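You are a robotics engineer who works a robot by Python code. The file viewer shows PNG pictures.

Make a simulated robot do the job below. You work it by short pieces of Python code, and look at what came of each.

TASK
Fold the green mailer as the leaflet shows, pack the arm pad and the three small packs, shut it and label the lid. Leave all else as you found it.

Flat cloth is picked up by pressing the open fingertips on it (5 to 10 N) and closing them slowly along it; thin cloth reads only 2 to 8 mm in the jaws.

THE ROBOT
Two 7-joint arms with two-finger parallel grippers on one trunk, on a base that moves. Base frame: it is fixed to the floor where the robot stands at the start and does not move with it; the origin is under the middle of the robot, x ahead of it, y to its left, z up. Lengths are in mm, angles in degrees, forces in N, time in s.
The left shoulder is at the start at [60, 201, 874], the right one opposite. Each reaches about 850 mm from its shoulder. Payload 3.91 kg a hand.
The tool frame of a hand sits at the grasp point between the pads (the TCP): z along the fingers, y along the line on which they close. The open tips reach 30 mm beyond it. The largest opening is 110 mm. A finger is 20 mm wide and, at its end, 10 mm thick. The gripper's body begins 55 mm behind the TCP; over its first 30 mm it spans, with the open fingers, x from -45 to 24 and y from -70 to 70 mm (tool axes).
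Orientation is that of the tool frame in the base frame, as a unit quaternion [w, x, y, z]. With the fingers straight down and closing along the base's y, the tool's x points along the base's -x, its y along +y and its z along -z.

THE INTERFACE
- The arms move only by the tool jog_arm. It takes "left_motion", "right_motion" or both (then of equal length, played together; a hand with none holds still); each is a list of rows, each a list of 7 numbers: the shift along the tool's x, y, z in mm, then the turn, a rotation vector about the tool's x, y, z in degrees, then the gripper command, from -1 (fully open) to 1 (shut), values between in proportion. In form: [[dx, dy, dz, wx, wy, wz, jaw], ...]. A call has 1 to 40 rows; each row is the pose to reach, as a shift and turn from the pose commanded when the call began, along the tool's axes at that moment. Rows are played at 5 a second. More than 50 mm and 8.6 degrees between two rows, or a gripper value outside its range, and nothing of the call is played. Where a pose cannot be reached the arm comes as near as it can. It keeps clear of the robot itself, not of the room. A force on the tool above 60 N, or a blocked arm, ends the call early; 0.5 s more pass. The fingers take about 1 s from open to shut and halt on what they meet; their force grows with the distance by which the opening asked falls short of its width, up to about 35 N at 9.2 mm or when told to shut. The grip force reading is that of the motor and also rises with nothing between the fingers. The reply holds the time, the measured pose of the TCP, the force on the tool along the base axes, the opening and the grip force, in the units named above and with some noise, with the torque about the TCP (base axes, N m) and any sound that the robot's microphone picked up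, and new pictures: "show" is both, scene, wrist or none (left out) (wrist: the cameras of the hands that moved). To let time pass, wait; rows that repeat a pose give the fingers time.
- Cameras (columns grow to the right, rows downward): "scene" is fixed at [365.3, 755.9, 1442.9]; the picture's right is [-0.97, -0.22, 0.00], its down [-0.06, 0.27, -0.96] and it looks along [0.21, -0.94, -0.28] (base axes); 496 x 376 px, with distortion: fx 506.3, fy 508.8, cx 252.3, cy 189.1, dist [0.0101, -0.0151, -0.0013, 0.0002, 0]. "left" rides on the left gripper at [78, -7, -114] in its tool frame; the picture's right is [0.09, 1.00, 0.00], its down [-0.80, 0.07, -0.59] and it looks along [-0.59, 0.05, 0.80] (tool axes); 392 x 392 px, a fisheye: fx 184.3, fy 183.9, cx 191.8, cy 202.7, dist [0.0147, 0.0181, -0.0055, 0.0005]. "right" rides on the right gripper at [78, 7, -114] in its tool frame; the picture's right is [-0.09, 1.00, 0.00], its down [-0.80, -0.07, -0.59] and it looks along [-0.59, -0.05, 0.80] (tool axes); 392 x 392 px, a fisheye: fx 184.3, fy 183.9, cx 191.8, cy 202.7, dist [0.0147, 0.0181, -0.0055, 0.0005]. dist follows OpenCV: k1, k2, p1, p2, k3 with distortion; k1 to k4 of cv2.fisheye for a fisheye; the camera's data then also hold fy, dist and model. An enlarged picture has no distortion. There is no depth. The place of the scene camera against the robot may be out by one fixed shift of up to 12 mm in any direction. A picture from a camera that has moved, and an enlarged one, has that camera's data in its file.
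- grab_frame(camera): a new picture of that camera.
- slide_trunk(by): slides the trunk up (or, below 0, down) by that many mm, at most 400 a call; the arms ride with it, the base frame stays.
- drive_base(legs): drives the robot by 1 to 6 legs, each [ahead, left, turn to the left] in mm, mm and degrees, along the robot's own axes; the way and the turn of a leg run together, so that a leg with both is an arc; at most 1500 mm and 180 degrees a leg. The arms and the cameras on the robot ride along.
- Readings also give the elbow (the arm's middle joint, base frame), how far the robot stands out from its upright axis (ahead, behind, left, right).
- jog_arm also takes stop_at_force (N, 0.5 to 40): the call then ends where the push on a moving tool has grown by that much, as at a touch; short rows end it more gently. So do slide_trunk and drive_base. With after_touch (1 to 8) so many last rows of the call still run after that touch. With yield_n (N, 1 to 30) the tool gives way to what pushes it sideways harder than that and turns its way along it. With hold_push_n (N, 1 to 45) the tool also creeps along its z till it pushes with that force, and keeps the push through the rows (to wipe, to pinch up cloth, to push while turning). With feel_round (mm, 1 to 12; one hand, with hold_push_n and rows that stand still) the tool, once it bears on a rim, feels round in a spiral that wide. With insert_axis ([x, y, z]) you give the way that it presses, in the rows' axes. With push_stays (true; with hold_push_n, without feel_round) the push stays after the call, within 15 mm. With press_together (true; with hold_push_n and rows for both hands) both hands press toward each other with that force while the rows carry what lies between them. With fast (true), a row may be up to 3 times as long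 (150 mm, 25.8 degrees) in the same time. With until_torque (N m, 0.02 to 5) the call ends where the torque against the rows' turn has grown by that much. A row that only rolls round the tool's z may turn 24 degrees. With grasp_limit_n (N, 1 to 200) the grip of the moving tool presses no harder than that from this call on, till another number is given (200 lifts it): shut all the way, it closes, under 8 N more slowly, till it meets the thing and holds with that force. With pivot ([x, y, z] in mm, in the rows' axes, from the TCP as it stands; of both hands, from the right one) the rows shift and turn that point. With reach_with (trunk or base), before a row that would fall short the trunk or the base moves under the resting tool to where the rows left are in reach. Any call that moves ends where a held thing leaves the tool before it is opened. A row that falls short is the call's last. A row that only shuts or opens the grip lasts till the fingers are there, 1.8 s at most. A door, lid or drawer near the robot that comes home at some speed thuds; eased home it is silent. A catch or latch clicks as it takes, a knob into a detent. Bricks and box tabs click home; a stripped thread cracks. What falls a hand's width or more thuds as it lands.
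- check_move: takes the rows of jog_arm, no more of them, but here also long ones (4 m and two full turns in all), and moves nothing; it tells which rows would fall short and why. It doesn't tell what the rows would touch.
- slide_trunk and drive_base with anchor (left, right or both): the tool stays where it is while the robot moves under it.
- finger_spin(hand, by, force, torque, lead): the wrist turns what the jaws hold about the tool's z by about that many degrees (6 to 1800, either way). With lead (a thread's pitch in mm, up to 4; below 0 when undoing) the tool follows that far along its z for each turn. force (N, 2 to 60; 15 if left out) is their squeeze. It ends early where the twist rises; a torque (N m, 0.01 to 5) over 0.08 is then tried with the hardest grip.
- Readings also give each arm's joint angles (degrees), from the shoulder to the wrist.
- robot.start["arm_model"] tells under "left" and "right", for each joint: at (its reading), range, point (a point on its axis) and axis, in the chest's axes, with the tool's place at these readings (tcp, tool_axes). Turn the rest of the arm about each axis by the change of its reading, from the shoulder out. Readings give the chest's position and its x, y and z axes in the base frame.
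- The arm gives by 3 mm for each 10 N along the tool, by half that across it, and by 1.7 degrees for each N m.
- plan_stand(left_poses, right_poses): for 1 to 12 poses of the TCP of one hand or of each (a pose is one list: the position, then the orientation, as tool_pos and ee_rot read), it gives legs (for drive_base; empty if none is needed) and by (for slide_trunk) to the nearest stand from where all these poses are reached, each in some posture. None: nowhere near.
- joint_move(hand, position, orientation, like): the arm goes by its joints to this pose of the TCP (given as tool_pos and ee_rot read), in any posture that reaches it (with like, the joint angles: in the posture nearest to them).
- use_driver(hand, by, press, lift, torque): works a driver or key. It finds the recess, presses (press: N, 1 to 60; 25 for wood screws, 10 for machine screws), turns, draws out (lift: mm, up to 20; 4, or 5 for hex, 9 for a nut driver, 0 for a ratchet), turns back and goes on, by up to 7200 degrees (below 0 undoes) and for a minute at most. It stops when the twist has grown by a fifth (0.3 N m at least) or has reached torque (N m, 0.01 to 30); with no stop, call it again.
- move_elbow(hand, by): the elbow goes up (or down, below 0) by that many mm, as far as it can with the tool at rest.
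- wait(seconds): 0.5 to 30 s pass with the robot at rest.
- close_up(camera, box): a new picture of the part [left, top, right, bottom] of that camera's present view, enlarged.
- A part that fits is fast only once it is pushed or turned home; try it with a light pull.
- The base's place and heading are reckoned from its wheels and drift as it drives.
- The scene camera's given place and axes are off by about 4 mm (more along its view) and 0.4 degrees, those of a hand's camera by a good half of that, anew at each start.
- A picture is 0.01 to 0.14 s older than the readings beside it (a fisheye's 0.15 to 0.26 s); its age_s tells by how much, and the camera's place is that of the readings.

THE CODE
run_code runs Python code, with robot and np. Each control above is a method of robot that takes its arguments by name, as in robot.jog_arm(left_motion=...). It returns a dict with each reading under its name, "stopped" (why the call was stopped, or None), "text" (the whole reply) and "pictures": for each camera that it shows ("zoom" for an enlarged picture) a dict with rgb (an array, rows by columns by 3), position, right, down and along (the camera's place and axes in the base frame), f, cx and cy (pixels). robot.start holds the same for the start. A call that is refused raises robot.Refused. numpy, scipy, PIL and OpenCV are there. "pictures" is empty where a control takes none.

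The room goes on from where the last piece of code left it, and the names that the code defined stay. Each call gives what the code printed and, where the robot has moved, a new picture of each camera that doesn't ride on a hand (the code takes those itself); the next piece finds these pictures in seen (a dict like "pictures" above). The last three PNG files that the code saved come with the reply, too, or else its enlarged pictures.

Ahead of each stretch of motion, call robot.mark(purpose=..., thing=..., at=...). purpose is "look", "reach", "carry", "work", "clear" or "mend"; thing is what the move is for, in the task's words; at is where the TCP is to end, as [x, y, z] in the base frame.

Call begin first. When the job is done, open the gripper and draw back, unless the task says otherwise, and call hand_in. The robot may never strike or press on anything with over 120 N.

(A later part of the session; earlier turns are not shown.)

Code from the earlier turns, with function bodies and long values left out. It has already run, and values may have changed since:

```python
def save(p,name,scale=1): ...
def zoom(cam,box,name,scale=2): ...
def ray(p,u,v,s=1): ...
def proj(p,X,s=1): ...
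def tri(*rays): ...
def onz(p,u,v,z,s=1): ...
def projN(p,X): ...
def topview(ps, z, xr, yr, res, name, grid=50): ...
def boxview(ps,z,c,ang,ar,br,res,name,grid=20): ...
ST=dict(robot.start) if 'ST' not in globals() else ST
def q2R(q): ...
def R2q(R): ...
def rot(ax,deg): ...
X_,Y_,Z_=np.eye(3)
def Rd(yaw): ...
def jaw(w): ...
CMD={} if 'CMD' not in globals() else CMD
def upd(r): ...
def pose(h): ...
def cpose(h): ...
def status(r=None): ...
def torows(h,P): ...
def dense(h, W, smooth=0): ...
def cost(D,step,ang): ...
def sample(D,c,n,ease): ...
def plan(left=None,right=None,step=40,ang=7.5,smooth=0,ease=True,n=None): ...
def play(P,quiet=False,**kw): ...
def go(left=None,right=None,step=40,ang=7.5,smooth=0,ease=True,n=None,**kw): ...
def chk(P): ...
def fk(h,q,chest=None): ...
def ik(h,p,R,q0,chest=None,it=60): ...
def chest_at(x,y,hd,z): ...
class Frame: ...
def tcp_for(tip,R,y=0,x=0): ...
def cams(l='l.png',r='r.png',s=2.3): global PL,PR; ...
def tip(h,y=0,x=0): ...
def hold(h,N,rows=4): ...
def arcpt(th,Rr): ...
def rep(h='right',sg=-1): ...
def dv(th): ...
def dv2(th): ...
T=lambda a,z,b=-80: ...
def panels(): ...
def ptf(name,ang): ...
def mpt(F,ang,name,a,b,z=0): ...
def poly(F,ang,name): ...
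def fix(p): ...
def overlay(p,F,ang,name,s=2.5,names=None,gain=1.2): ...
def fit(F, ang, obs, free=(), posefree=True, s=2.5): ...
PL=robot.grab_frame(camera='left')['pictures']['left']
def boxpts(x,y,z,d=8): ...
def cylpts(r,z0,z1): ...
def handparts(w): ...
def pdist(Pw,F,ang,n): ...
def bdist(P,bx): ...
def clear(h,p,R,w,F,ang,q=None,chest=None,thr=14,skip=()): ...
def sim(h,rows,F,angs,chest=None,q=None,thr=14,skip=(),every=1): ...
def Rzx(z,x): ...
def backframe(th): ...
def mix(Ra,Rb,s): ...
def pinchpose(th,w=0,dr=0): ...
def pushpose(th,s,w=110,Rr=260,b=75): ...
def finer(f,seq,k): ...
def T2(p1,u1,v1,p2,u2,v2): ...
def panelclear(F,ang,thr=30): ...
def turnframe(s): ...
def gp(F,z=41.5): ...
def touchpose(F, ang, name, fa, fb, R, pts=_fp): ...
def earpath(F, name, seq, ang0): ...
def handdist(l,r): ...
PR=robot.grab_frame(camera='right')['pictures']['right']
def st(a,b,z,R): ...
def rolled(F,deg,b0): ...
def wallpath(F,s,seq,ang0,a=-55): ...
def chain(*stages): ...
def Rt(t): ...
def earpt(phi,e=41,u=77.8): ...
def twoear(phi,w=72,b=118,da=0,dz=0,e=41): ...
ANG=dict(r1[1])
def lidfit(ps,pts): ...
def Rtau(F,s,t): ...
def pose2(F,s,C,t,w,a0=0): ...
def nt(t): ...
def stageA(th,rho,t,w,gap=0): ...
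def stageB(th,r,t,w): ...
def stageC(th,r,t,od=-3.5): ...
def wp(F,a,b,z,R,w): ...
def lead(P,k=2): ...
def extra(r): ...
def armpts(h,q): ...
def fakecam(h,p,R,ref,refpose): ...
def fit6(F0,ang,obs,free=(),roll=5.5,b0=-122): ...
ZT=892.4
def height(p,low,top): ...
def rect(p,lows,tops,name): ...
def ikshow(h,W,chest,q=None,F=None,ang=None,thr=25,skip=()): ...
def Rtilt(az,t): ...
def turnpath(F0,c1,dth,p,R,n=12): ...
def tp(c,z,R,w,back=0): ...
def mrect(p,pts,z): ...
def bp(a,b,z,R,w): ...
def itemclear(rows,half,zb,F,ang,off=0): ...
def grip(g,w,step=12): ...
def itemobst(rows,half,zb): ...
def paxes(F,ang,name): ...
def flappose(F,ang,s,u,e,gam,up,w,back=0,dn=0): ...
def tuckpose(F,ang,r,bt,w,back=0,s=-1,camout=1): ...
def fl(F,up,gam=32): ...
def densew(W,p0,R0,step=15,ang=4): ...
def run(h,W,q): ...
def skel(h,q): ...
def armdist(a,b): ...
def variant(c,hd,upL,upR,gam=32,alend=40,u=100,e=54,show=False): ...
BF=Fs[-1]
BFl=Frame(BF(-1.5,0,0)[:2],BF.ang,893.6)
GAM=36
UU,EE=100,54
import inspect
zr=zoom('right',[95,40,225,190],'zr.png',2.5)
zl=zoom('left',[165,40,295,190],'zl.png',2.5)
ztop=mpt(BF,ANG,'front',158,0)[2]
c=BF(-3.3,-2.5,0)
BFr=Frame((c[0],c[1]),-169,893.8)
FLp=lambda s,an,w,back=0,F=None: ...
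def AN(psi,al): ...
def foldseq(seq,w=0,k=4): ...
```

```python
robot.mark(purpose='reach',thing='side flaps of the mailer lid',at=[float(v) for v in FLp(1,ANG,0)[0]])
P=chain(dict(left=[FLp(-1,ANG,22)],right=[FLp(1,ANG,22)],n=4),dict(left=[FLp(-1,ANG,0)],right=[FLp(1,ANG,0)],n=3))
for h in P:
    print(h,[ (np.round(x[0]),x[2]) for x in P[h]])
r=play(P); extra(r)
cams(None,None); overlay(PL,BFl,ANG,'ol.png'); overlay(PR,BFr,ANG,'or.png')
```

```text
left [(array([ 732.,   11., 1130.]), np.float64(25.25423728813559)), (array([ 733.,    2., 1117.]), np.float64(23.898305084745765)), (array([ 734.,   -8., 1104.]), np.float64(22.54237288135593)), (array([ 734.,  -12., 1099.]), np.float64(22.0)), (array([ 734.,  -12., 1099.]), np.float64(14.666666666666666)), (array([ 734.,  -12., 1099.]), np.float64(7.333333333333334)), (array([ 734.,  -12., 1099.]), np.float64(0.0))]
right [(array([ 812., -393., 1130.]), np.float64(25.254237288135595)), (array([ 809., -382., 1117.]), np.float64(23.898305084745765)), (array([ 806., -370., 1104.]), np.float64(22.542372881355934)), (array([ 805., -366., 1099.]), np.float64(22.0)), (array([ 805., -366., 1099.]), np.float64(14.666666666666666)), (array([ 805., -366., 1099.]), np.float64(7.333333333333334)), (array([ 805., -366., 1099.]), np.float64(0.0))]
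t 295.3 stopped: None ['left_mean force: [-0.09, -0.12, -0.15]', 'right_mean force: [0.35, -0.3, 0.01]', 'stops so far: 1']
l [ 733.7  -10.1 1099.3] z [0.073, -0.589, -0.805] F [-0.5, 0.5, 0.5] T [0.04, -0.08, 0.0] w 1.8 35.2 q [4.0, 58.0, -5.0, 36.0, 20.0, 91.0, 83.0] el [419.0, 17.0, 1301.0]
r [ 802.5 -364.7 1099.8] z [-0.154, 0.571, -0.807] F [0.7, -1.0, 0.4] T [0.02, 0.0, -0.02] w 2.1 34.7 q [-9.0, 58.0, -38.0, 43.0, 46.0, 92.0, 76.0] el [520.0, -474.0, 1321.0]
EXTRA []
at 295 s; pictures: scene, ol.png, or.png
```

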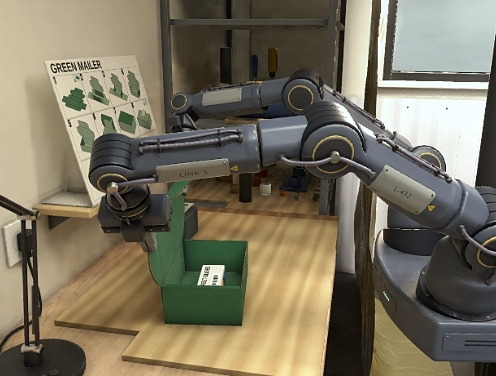

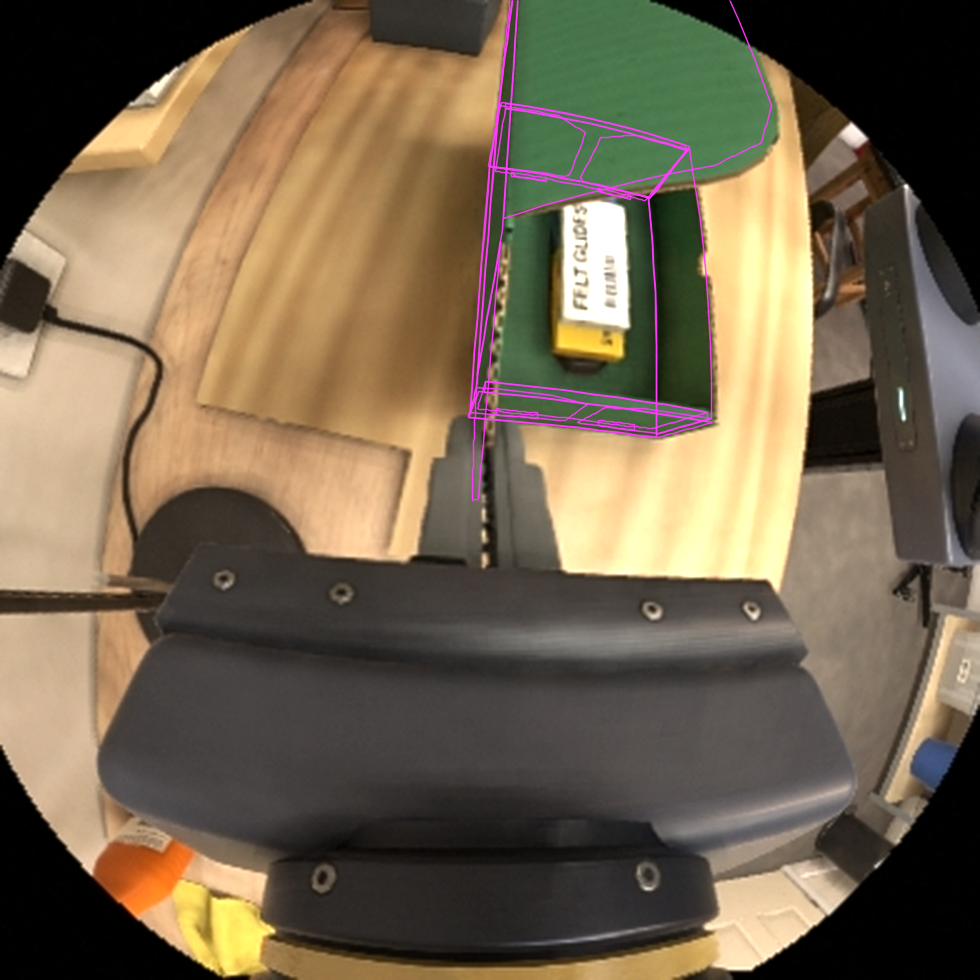

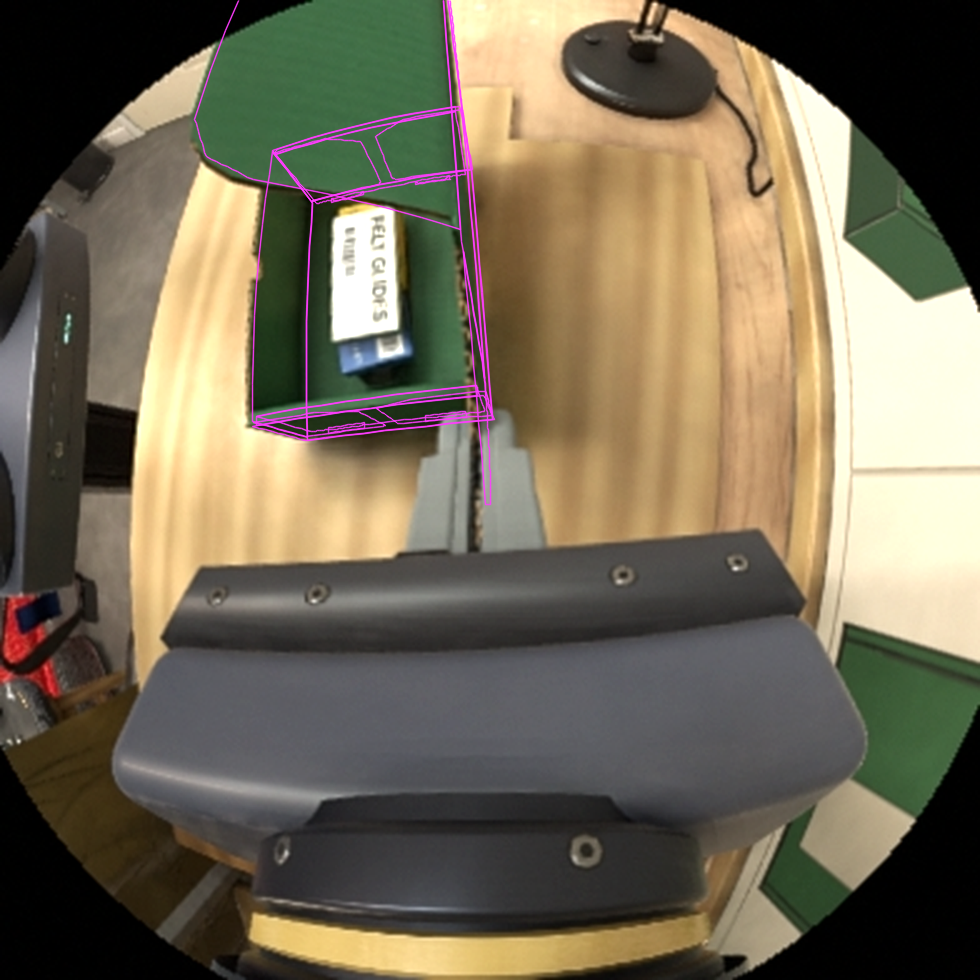

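```python
seq=[(0,-1),(25,-1),(50,2),(75,8),(97,16)]
L,R=foldseq(seq,k=4)
P=plan(left=L,right=R,ang=6.5)
print(len(P['left']))
robot.mark(purpose='work',thing='side flaps of the mailer lid (fold in)',at=[float(v) for v in R[-1][0]])
r=play(P); extra(r)
A2=AN(97,16)
print(L[-1][0],R[-1][0])
cams(None,None); overlay(PL,BFl,A2,'ol.png'); overlay(PR,BFr,A2,'or.png')
s=zoom('scene',[110,170,290,340],'s.png',2)
```

```text
17
t 299.1 stopped: None ['stops so far: 1']
l [ 642.8 -109.8 1078.7] z [0.732, 0.222, -0.644] F [-1.7, 0.7, -0.4] T [0.2, -0.51, -0.01] w 1.8 35.5 q [-61.0, 41.0, -51.0, 116.0, 54.0, -9.0, 150.0] el [283.0, -191.0, 1440.0]
r [ 681.3 -306.7 1081. ] z [0.763, 0.074, -0.642] F [1.0, -2.4, 2.6] T [-0.18, 0.55, -0.06] w 2.1 35.4 q [-60.0, 40.0, -46.0, 115.0, 78.0, -14.0, 130.0] el [329.0, -404.0, 1441.0]
EXTRA []
[ 644.6 -109.9 1078.2] [ 685.  -308.2 1078.4]
at 299 s; pictures: scene, ol.png, or.png, s.png
```

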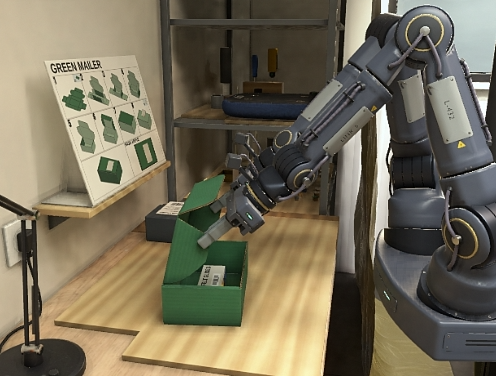

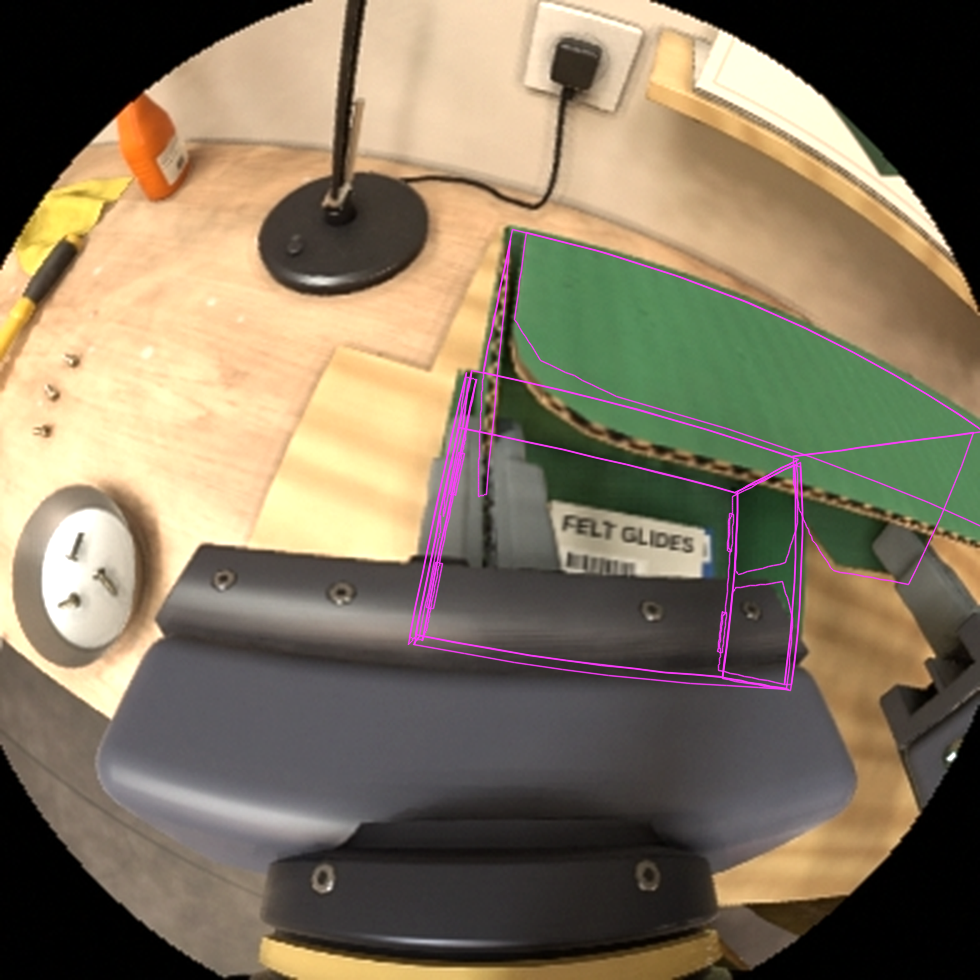

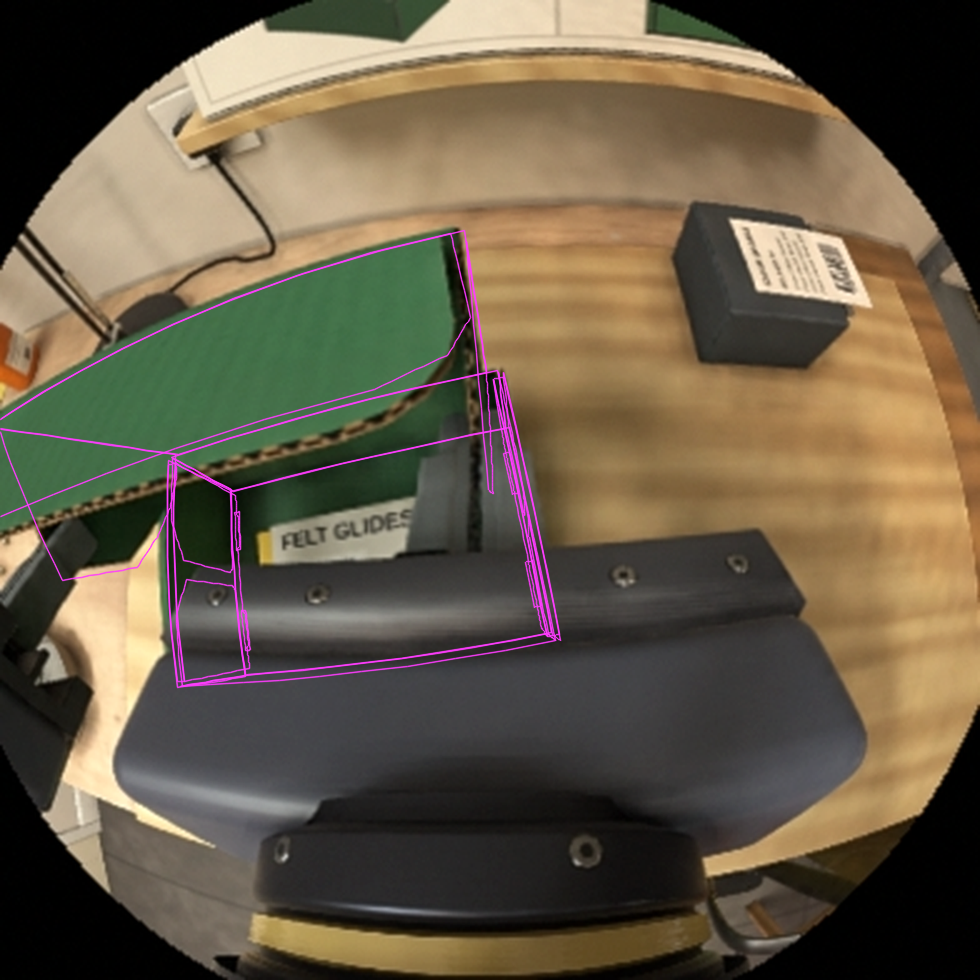

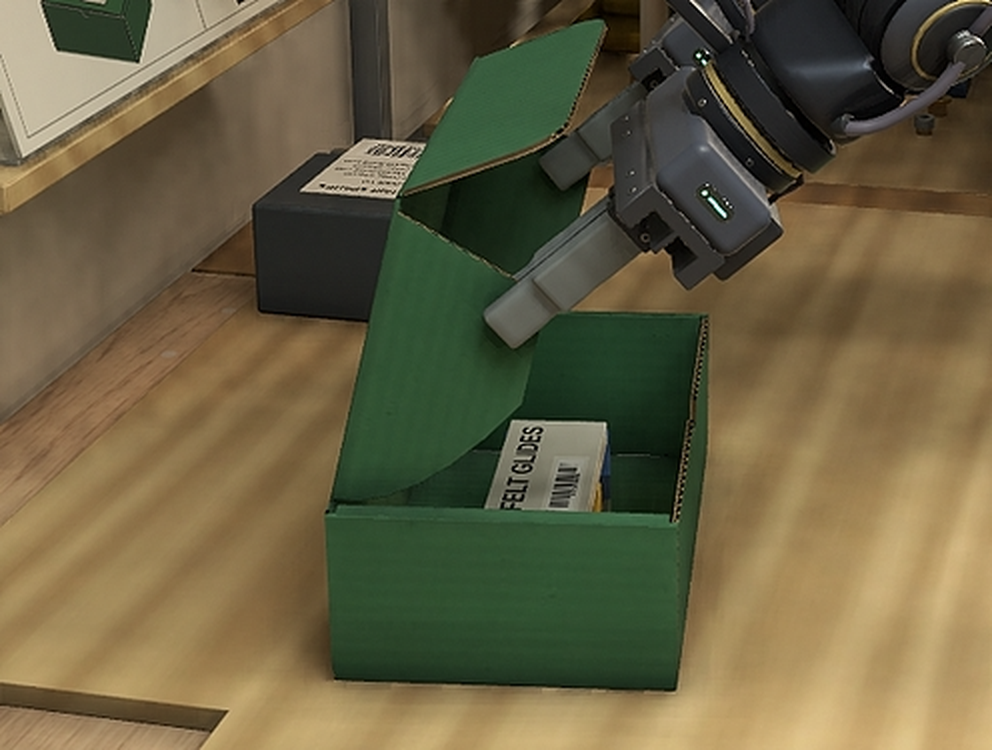

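```python
seq=[(97,16),(97,28),(96,38),(94,48)]
L,R=foldseq(seq,k=3)
P=plan(left=L,right=R,ang=4.5)
print(len(P['left'])); chk(P)
for h in('left','right'):
    print(h); sim(h,P[h],BF,[AN(96,40)]*len(P[h]),thr=-99,every=2)
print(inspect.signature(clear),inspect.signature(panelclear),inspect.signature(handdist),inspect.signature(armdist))
zr=zoom('right',[150,120,240,210],'zr.png',2)
zl=zoom('left',[150,120,240,210],'zl.png',2)
```

```text
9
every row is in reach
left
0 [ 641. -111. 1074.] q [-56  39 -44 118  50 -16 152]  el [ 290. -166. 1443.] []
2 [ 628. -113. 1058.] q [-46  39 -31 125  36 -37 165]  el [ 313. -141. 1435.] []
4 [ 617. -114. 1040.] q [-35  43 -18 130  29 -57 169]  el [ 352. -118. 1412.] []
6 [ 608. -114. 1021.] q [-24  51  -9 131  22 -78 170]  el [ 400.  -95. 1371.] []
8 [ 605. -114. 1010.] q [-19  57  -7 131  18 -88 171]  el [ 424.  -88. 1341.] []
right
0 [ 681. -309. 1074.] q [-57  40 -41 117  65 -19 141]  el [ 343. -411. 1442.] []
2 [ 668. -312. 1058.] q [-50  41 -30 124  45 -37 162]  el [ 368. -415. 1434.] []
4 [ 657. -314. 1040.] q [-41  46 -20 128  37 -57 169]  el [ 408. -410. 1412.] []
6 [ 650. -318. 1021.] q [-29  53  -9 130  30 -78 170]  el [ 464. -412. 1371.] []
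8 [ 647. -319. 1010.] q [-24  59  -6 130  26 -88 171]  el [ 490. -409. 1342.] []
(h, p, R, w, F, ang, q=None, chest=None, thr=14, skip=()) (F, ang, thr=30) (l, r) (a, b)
at 299 s; pictures: scene, zr.png, zl.png
```

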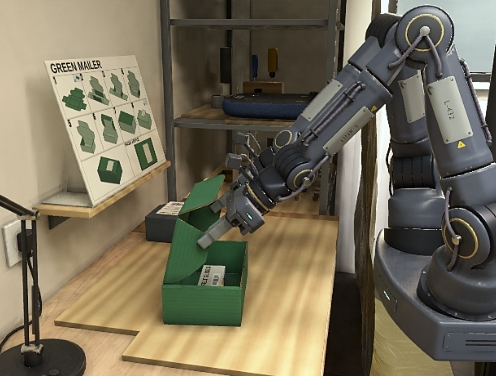

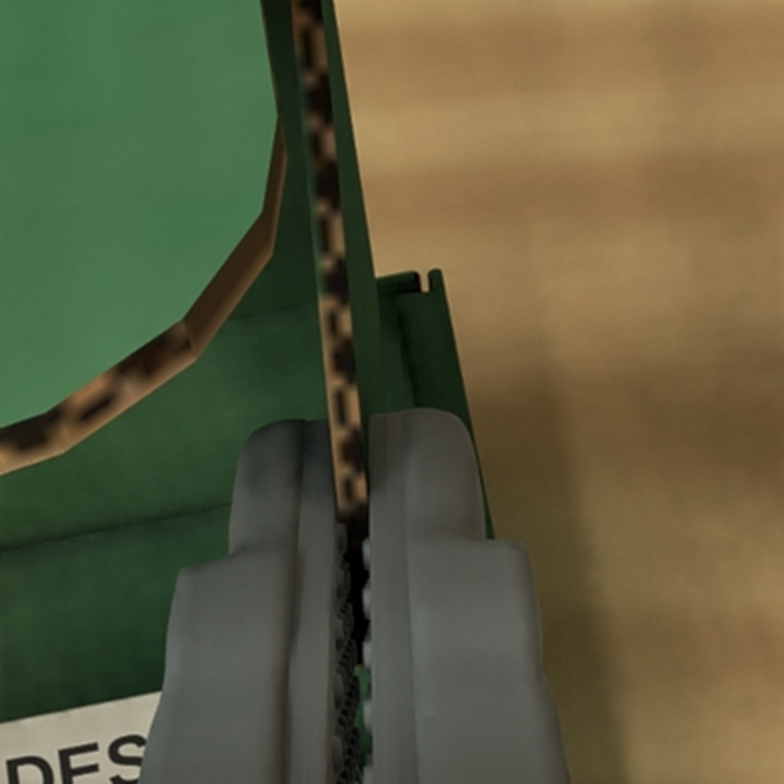

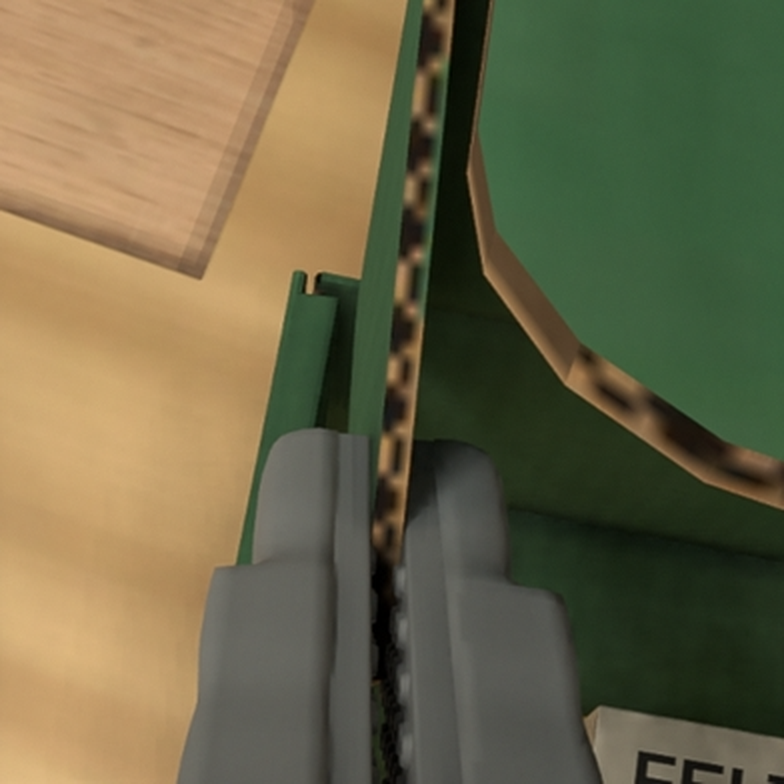

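```python
robot.mark(purpose='work',thing='mailer lid (lower it, side flaps inside)',at=[float(v) for v in R[-1][0]])
r=play(P); extra(r)
A3=AN(94,48); A3['tuck']=56
print(L[-1][0],R[-1][0])
cams(None,None); overlay(PL,BFl,A3,'ol.png'); overlay(PR,BFr,A3,'or.png')
s=zoom('scene',[130,190,290,340],'s.png',2.5)
```

```text
t 301.1 stopped: None ['stops so far: 1']
l [ 603.8 -112.8 1009.5] z [0.962, 0.238, -0.132] F [0.6, 2.6, -0.7] T [0.03, -0.15, 0.18] w 1.8 34.9 q [-21.0, 57.0, -8.0, 132.0, 20.0, -89.0, 172.0] el [421.0, -97.0, 1342.0]
r [ 644.7 -317.  1012.2] z [0.981, 0.143, -0.133] F [2.1, -3.0, 2.5] T [0.01, -0.05, -0.16] w 2.1 35.0 q [-27.0, 59.0, -8.0, 130.0, 28.0, -88.0, 173.0] el [481.0, -398.0, 1345.0]
EXTRA []
[ 604.8 -113.9 1009.7] [ 646.6 -319.5 1009.9]
at 301 s; pictures: scene, ol.png, or.png, s.png
```

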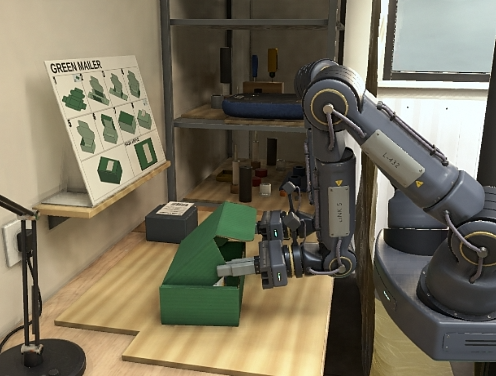

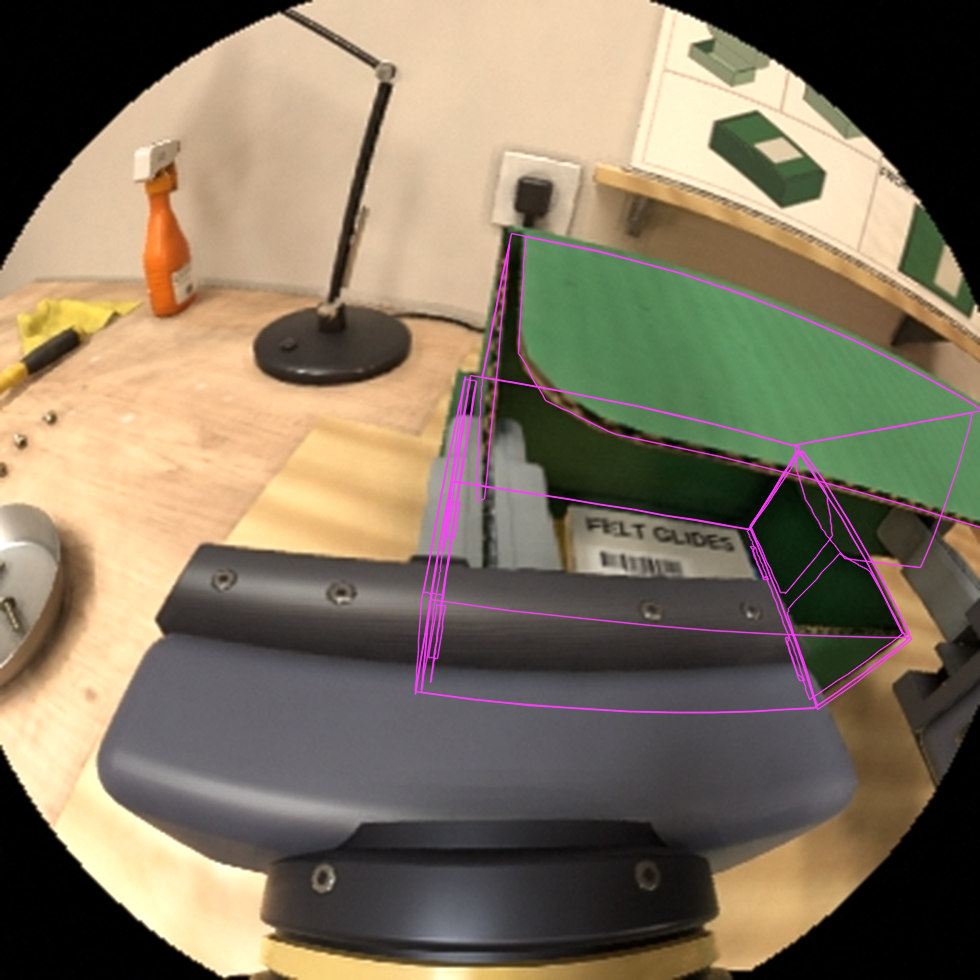

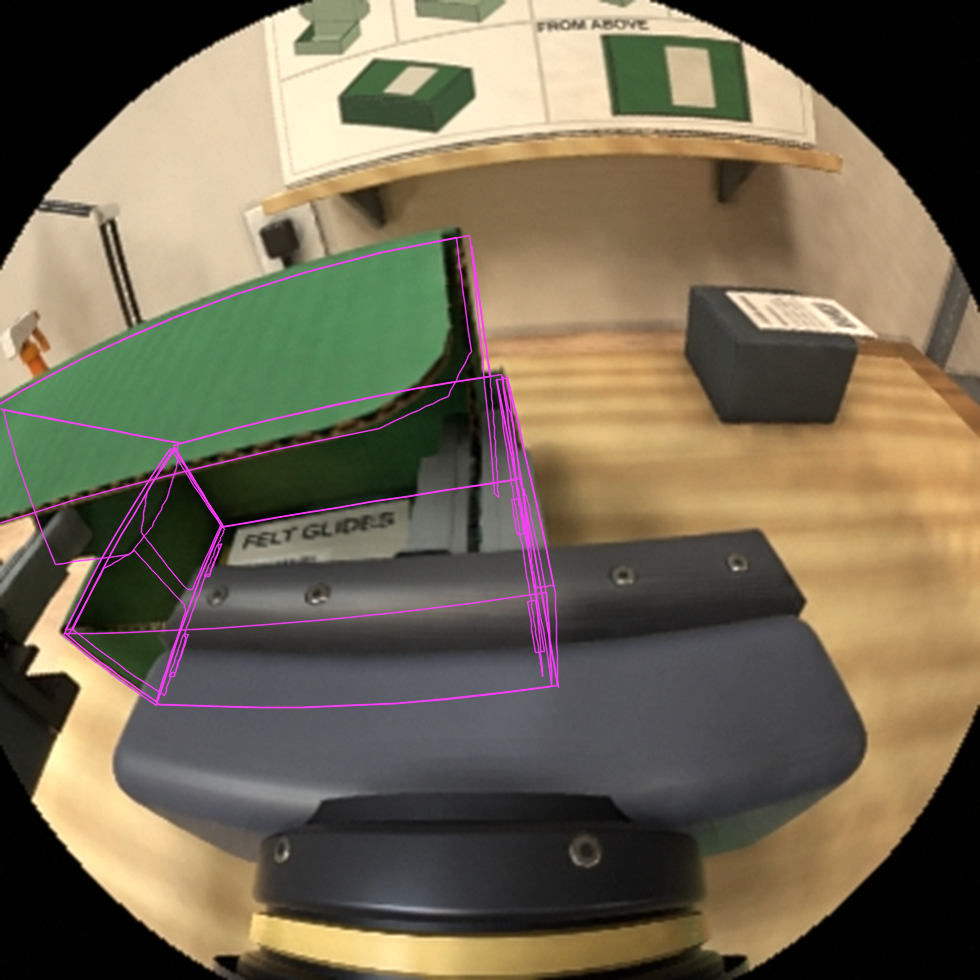

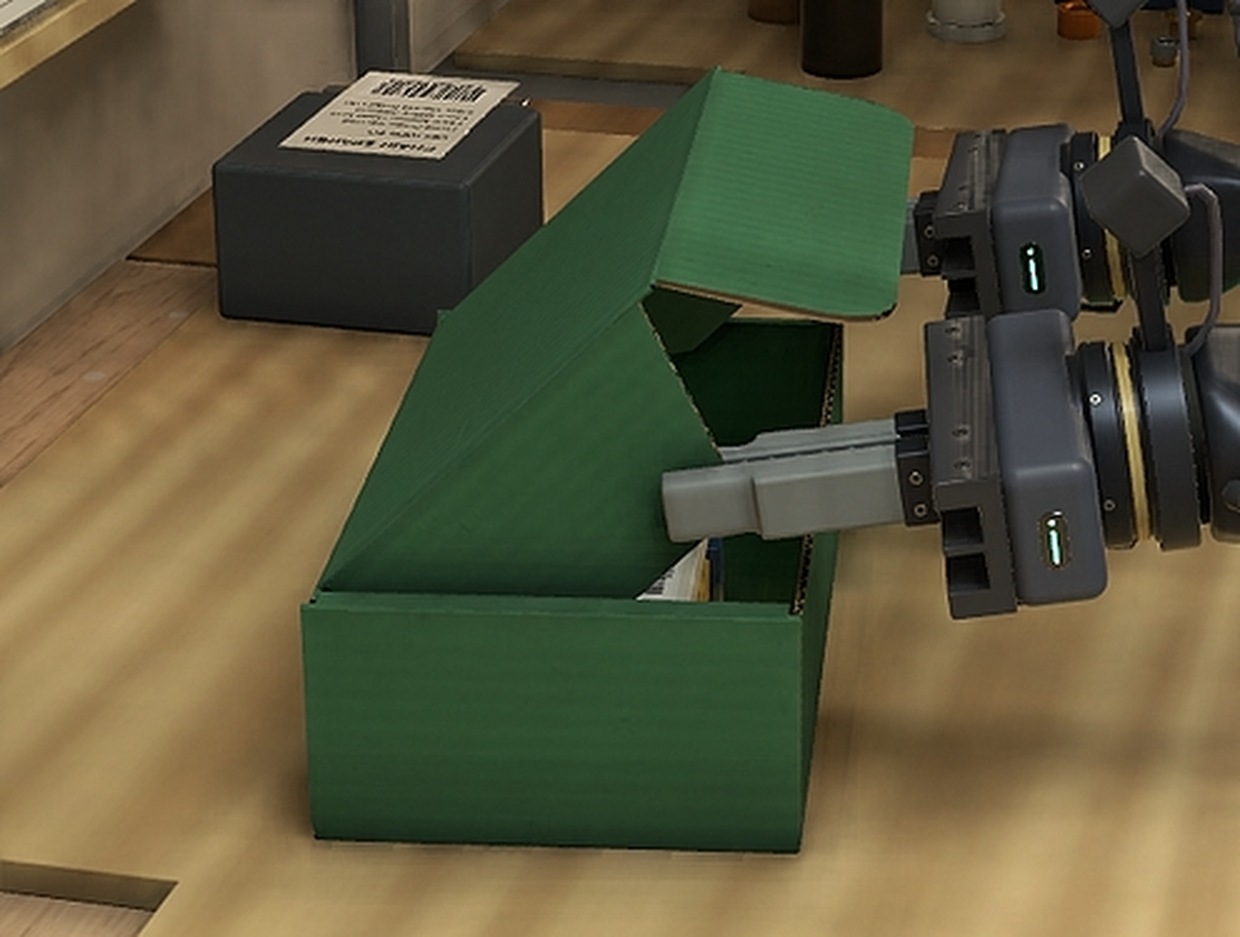

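```python
from scipy.optimize import least_squares
sf=fix(s)
def myfit(F0,ang0,obs,free,zfree=False):
    def mk(x):
        F=Frame((F0.c[0]+x[0],F0.c[1]+x[1]),F0.ang+x[2],F0.c[2]+(x[3] if zfree else 0)); an=dict(ang0)
        for k,v in zip(free,x[4:]): an[k]=ang0[k]+v
        return F,an
    def res(x):
        F,an=mk(x); o=[]
        for p,n,a,b,z,u,v in obs:
            o+=list(np.array(proj(p,mpt(F,an,n,a,b,z))).ravel()*2.5-np.array([u,v]))
        return np.array(o+[x[3]*0.01])
    r=least_squares(res,np.zeros(4+len(free))); F,an=mk(r.x)
    print('c',F.c,'ang',round(F.ang,2),{k:round(an[k],1) for k in free},'res',np.round(r.fun)); return F,an
print(BF.ang)
obs=[(sf,'outR',-78,-118,-2.3,316,836),(sf,'outR',78,-118,-2.3,800,852),(sf,'outR',-78,-201.5,-2.3,303,605),(sf,'outR',78,-201.5,-2.3,803,617),
     (sf,'tuck',-307.5,-106,-2.3,655,285),(sf,'tuck',-307.5,106,-2.3,717,68),(sf,'tuck',-382.5,-89,-2.3,897,290),(sf,'tuck',-382.5,89,-2.3,913,127),(sf,'outL',-78,201.5,-2.3,440,311),(sf,'outL',78,201.5,-2.3,843,323)]
Fs,As=myfit(BFl,A3,obs,('lid','tuck'),zfree=True)
overlay(sf,Fs,As,'so.png')
print(BFl.inv(Fs.c),BFr.inv(Fs.c))
```

```text
-169.0
c [ 692.  -212.4  891. ] ang -169.47 {'lid': np.float64(49.7), 'tuck': np.float64(49.9)} res [  1.   4.   3.  -1.   1.  -1.  -2.  -3.  -4.   0.  -1.   6.  -2.   9.   1. -10.   1.  -1.   1.  -6.  -0.]
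[-7.3  7.2 -2.6] [-5.5  9.7 -2.8]
at 301 s; pictures: so.png
```

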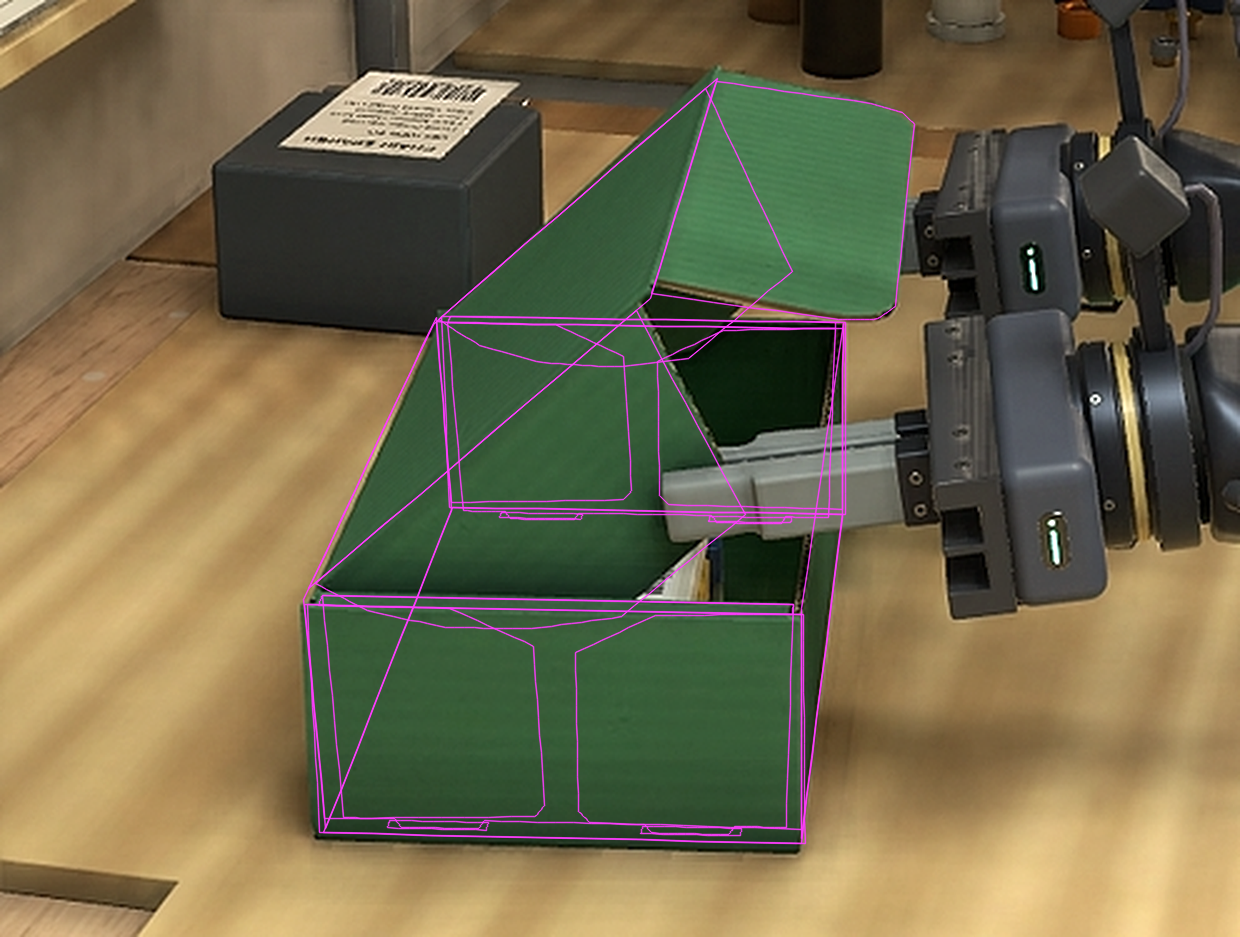

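```python
for y in (-11,11):
    for x in (-10,10):
        q=tip('left',y=y,x=x); print(y,x,BFl.inv(q),np.array(proj(sf,q)).ravel()*2.5)
zl=zoom('left',[170,70,392,300],'zl.png',2.5)
overlay(zl,Fs,As,'zlo.png')
zr=zoom('right',[10,70,240,300],'zr.png',2.5)
overlay(zr,Fs,As,'zro.png')
```

```text
-11 -10 [  32.5 -119.2  101.5] [679.6 552.2]
-11 10 [  29.9 -120.5  121.3] [669.7 495. ]
11 -10 [ 31.2 -97.3 102.6] [682.2 517.4]
11 10 [ 28.7 -98.5 122.4] [672.5 461.2]
at 301 s; pictures: zlo.png, zr.png, zro.png
```

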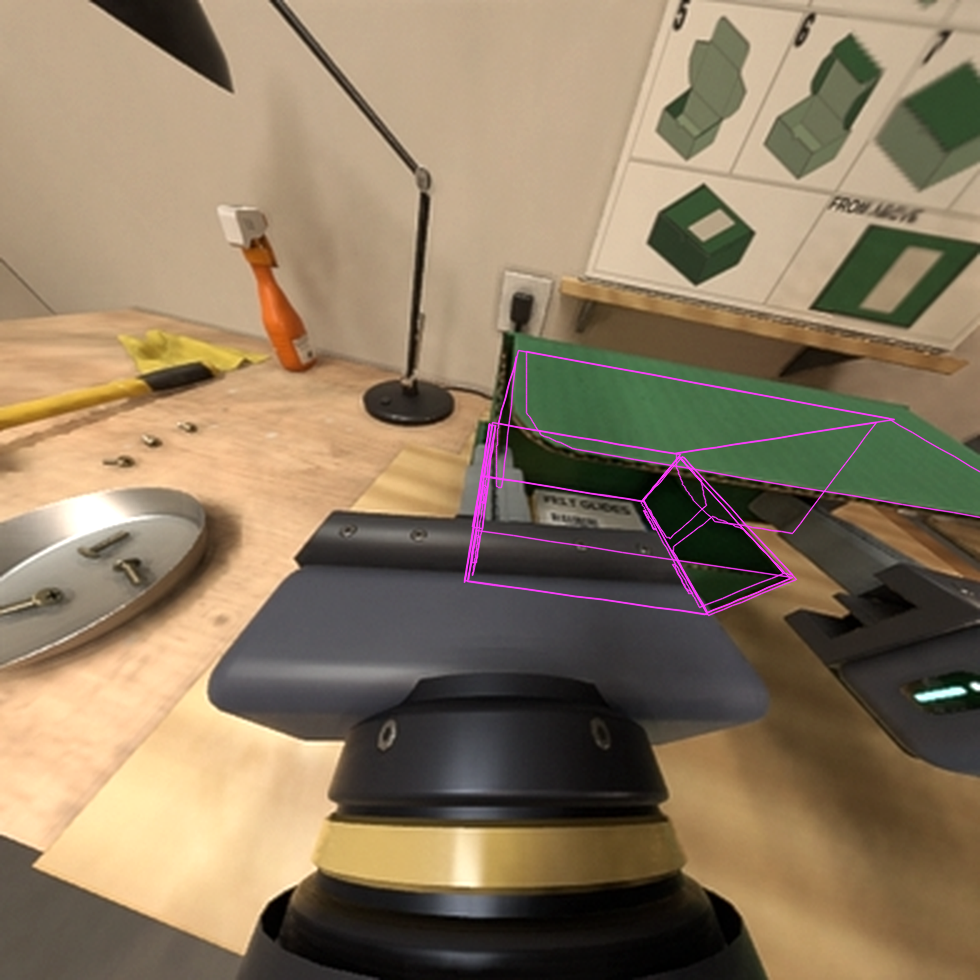

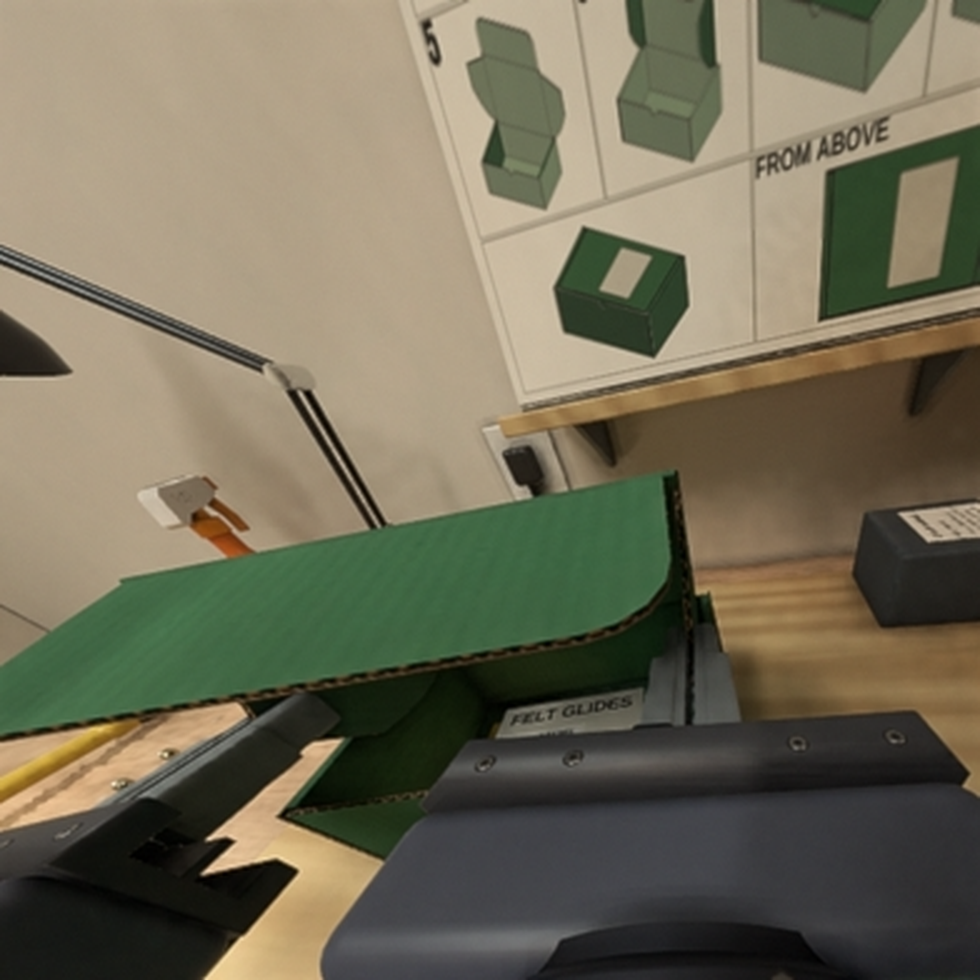

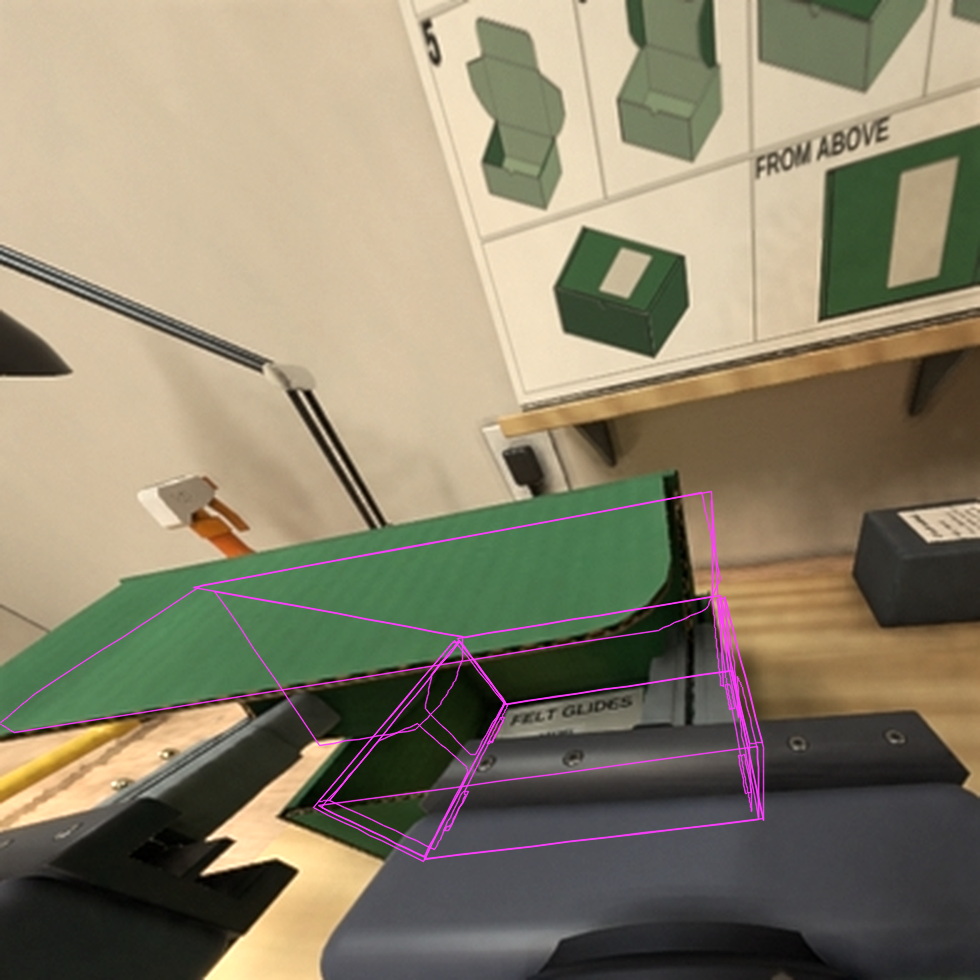

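```python
def shifted(F,da,db,dz=0,dang=0):
    c=F(da,db,0); return Frame((c[0],c[1]),F.ang+dang,F.c[2]+dz)
BL2=shifted(BFl,-4,0); A4=AN(90,48.5); A4['tuck']=51
def A_(al,th):
    a=dict(A4); a['lid']=al; a['tuck']=th; return a
def straddle(F,an,rl=52,rt=48,b=-10,dw=0,back=0):
    cl=mpt(F,an,'lid',-(307.5-rl),b,-2.3); ct=mpt(F,an,'tuck',-(307.5+rt),b,-2.3)
    d=ct-cl; w=np.linalg.norm(d); d/=w; x=F.R[:,1]; z=np.cross(x,d); z*=-np.sign(z[2])
    R=Rzx(z,x); return (tcp_for((cl+ct)/2,R)-back*z,R,w+dw)
for al,th in[(48.5,51),(50,80),(51,110),(62,110),(70,102),(72,100)]:
    p,R,w=straddle(BL2,A_(al,th)); z=BL2.R.T@R[:,2]
    an=A_(al,th)
    print(al,th,BL2.inv(p),round(w,1),'tilt',round(np.degrees(np.arctan2(z[0],-z[2])),1),'tucktip',BL2.inv(mpt(BL2,an,'tuck',-382.5,0,-2.3)),'contact',BL2.inv(mpt(BL2,an,'tuck',-355.5,0,-2.3)))
print(BL2.inv(mpt(BL2,A4,'front',158,0,0)))
p0,R0=cpose('left')
S0=straddle(BL2,A4,back=22,dw=0)
def Rb(F,pitch,yaw):  # fingers toward the box's back, pitched down; then rolled about the fingers
    z=-np.cos(np.radians(pitch))*F.R[:,0]-np.sin(np.radians(pitch))*Z_
    x=-np.sin(np.radians(pitch))*F.R[:,0]+np.cos(np.radians(pitch))*Z_
    R=Rzx(z,x); from scipy.spatial.transform import Rotation as Ro
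    return R@Ro.from_rotvec([0,0,np.radians(yaw)]).as_matrix()
print(Rb(BL2,7.5,0).T@R0); print(Rb(BL2,108,90).T@S0[1],Rb(BL2,108,-90).T@S0[1])
```

```text
48.5 51 [ 23.4 -10.  193.5] 92.3 tilt 19.1 tucktip [103.6  -0.  176.7] contact [ 76.8  -0.  180.2]
50 80 [ 29.1 -10.  180.8] 79.6 tilt 3.9 tucktip [ 92.1   0.  136.9] contact [ 70.8  -0.  153.5]
51 110 [ 28.3 -10.  170.6] 61.2 tilt -10.9 tucktip [ 62.3   0.  110.1] contact [ 52.6   0.  135.3]
62 110 [ 43.3 -10.  148.4] 61.2 tilt -21.9 tucktip [65.2 -0.  82.5] contact [ 60.5   0.  109.1]
70 102 [ 53.1 -10.  132. ] 66.6 tilt -26.3 tucktip [74.4  0.  63.8] contact [69.7 -0.  90.4]
72 100 [ 55.2 -10.  127.8] 67.9 tilt -27.4 tucktip [76.2 -0.  58.9] contact [71.5  0.  85.5]
[77.4 -0.  81.3]
[[ 1.   0.1 -0. ]
 [-0.1  1.  -0. ]
 [ 0.   0.   1. ]]
[[ 1. -0.  0.]
 [ 0.  1.  0.]
 [-0. -0.  1.]] [[-1. -0. -0.]
 [ 0. -1. -0.]
 [-0. -0.  1.]]
at 301 s; pictures: none, as the robot has not moved
```

```python
W=[(p0-42*R0[:,2],R0,24),
   wp(BL2,106,-128,138,Rb(BL2,20,8),30),
   wp(BL2,104,-146,195,Rb(BL2,48,32),55),
   wp(BL2,72,-100,228,Rb(BL2,80,62),85),
   wp(BL2,44,-35,208,Rb(BL2,102,84),92),
   S0]
P=chain(dict(left=[(p0,R0,24)],n=2),dict(left=W,smooth=1,step=40,ang=8))
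print(len(P['left'])); chk(P)
q=sim('left',P['left'],BL2,[A4]*len(P['left']),thr=22,every=1)
pr=cpose('right')
print([round(float(handdist(x,(pr[0],pr[1],2)))) for x in P['left']])
```

```text
22
every row is in reach
0 [ 605. -114. 1010.] q [-20  56  -7 131  19 -88 171]  el [ 424.  -91. 1342.] ['f+/flapR:8', 'f-/outR:19', 'f-/spineR:18', 'f-/inR:20', 'f-/flapR:-0', 'body/robot:20']
1 [ 605. -114. 1010.] q [-20  56  -7 131  19 -88 171]  el [ 424.  -91. 1342.] ['f+/flapR:14', 'f-/outR:19', 'f-/spineR:18', 'f-/inR:21', 'f-/flapR:6', 'body/robot:20']
2 [ 584. -119. 1013.] q [-20  56  -6 135  20 -92 171]  el [ 424.  -91. 1342.] ['f+/flapR:15', 'f-/spineR:21', 'f-/flapR:6', 'body/robot:1', 'fore/robot:18']
3 [ 557. -120. 1021.] q [-24  53  -7 141  22 -91 171]  el [ 409.  -99. 1361.] ['body/robot:8', 'fore/robot:16']
4 [ 542. -111. 1034.] q [-33  46 -18 145  21 -78 170]  el [ 366. -118. 1401.] []
5 [ 532. -105. 1047.] q [-46  39 -33 147  17 -62 169]  el [ 314. -139. 1434.] []
6 [ 533. -100. 1061.] q [-60  33 -49 145  12 -44 168]  el [ 261. -153. 1454.] ['f+/tuck:19']
7 [ 534.  -96. 1076.] q [-72  30 -63 142   7 -28 165]  el [ 221. -157. 1464.] ['f+/tuck:12']
8 [ 536.  -92. 1091.] q [-81  28 -73 137   3 -12 162]  el [ 193. -156. 1468.] ['f+/tuck:9']
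9 [ 537.  -88. 1105.] q [-86  26 -79 132  -1   2 160]  el [ 176. -152. 1470.] ['f+/tuck:15']
10 [ 544.  -90. 1115.] q [-85  24 -77 126  -5  13 157]  el [ 176. -139. 1471.] ['f+/tuck:18']
11 [ 554.  -97. 1123.] q [-79  22 -70 120  -6  23 153]  el [ 186. -125. 1470.] ['f+/tuck:19']
12 [ 563. -103. 1130.] q [-72  22 -62 113  -5  33 147]  el [ 201. -119. 1469.] []
13 [ 573. -110. 1137.] q [-65  24 -56 106  -2  42 140]  el [ 219. -121. 1466.] []
14 [ 583. -116. 1144.] q [-60  28 -51  99   0  52 134]  el [ 240. -128. 1462.] []
15 [ 593. -123. 1151.] q [-56  31 -48  91   1  61 128]  el [ 263. -136. 1455.] []
16 [ 606. -137. 1146.] q [-51  36 -43  84   4  68 122]  el [ 292. -143. 1444.] []
17 [ 618. -151. 1141.] q [-47  41 -40  77   7  76 117]  el [ 321. -149. 1429.] []
18 [ 631. -165. 1136.] q [-43  46 -36  68   8  83 112]  el [ 350. -155. 1410.] []
19 [ 645. -179. 1130.] q [-39  52 -33  59   9  92 109]  el [ 380. -161. 1386.] []
20 [ 661. -192. 1116.] q [-35  59 -31  50  11  98 106]  el [ 410. -164. 1356.] []
21 [ 670. -199. 1108.] q [-33  63 -30  44  12 102 105]  el [ 426. -166. 1336.] ['f+/tuck:20', 'f-/lid:20']
[80, 80, 80, 88, 104, 115, 123, 132, 142, 153, 152, 145, 138, 134, 131, 130, 119, 109, 101, 94, 82, 76]
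at 301 s; pictures: scene
```

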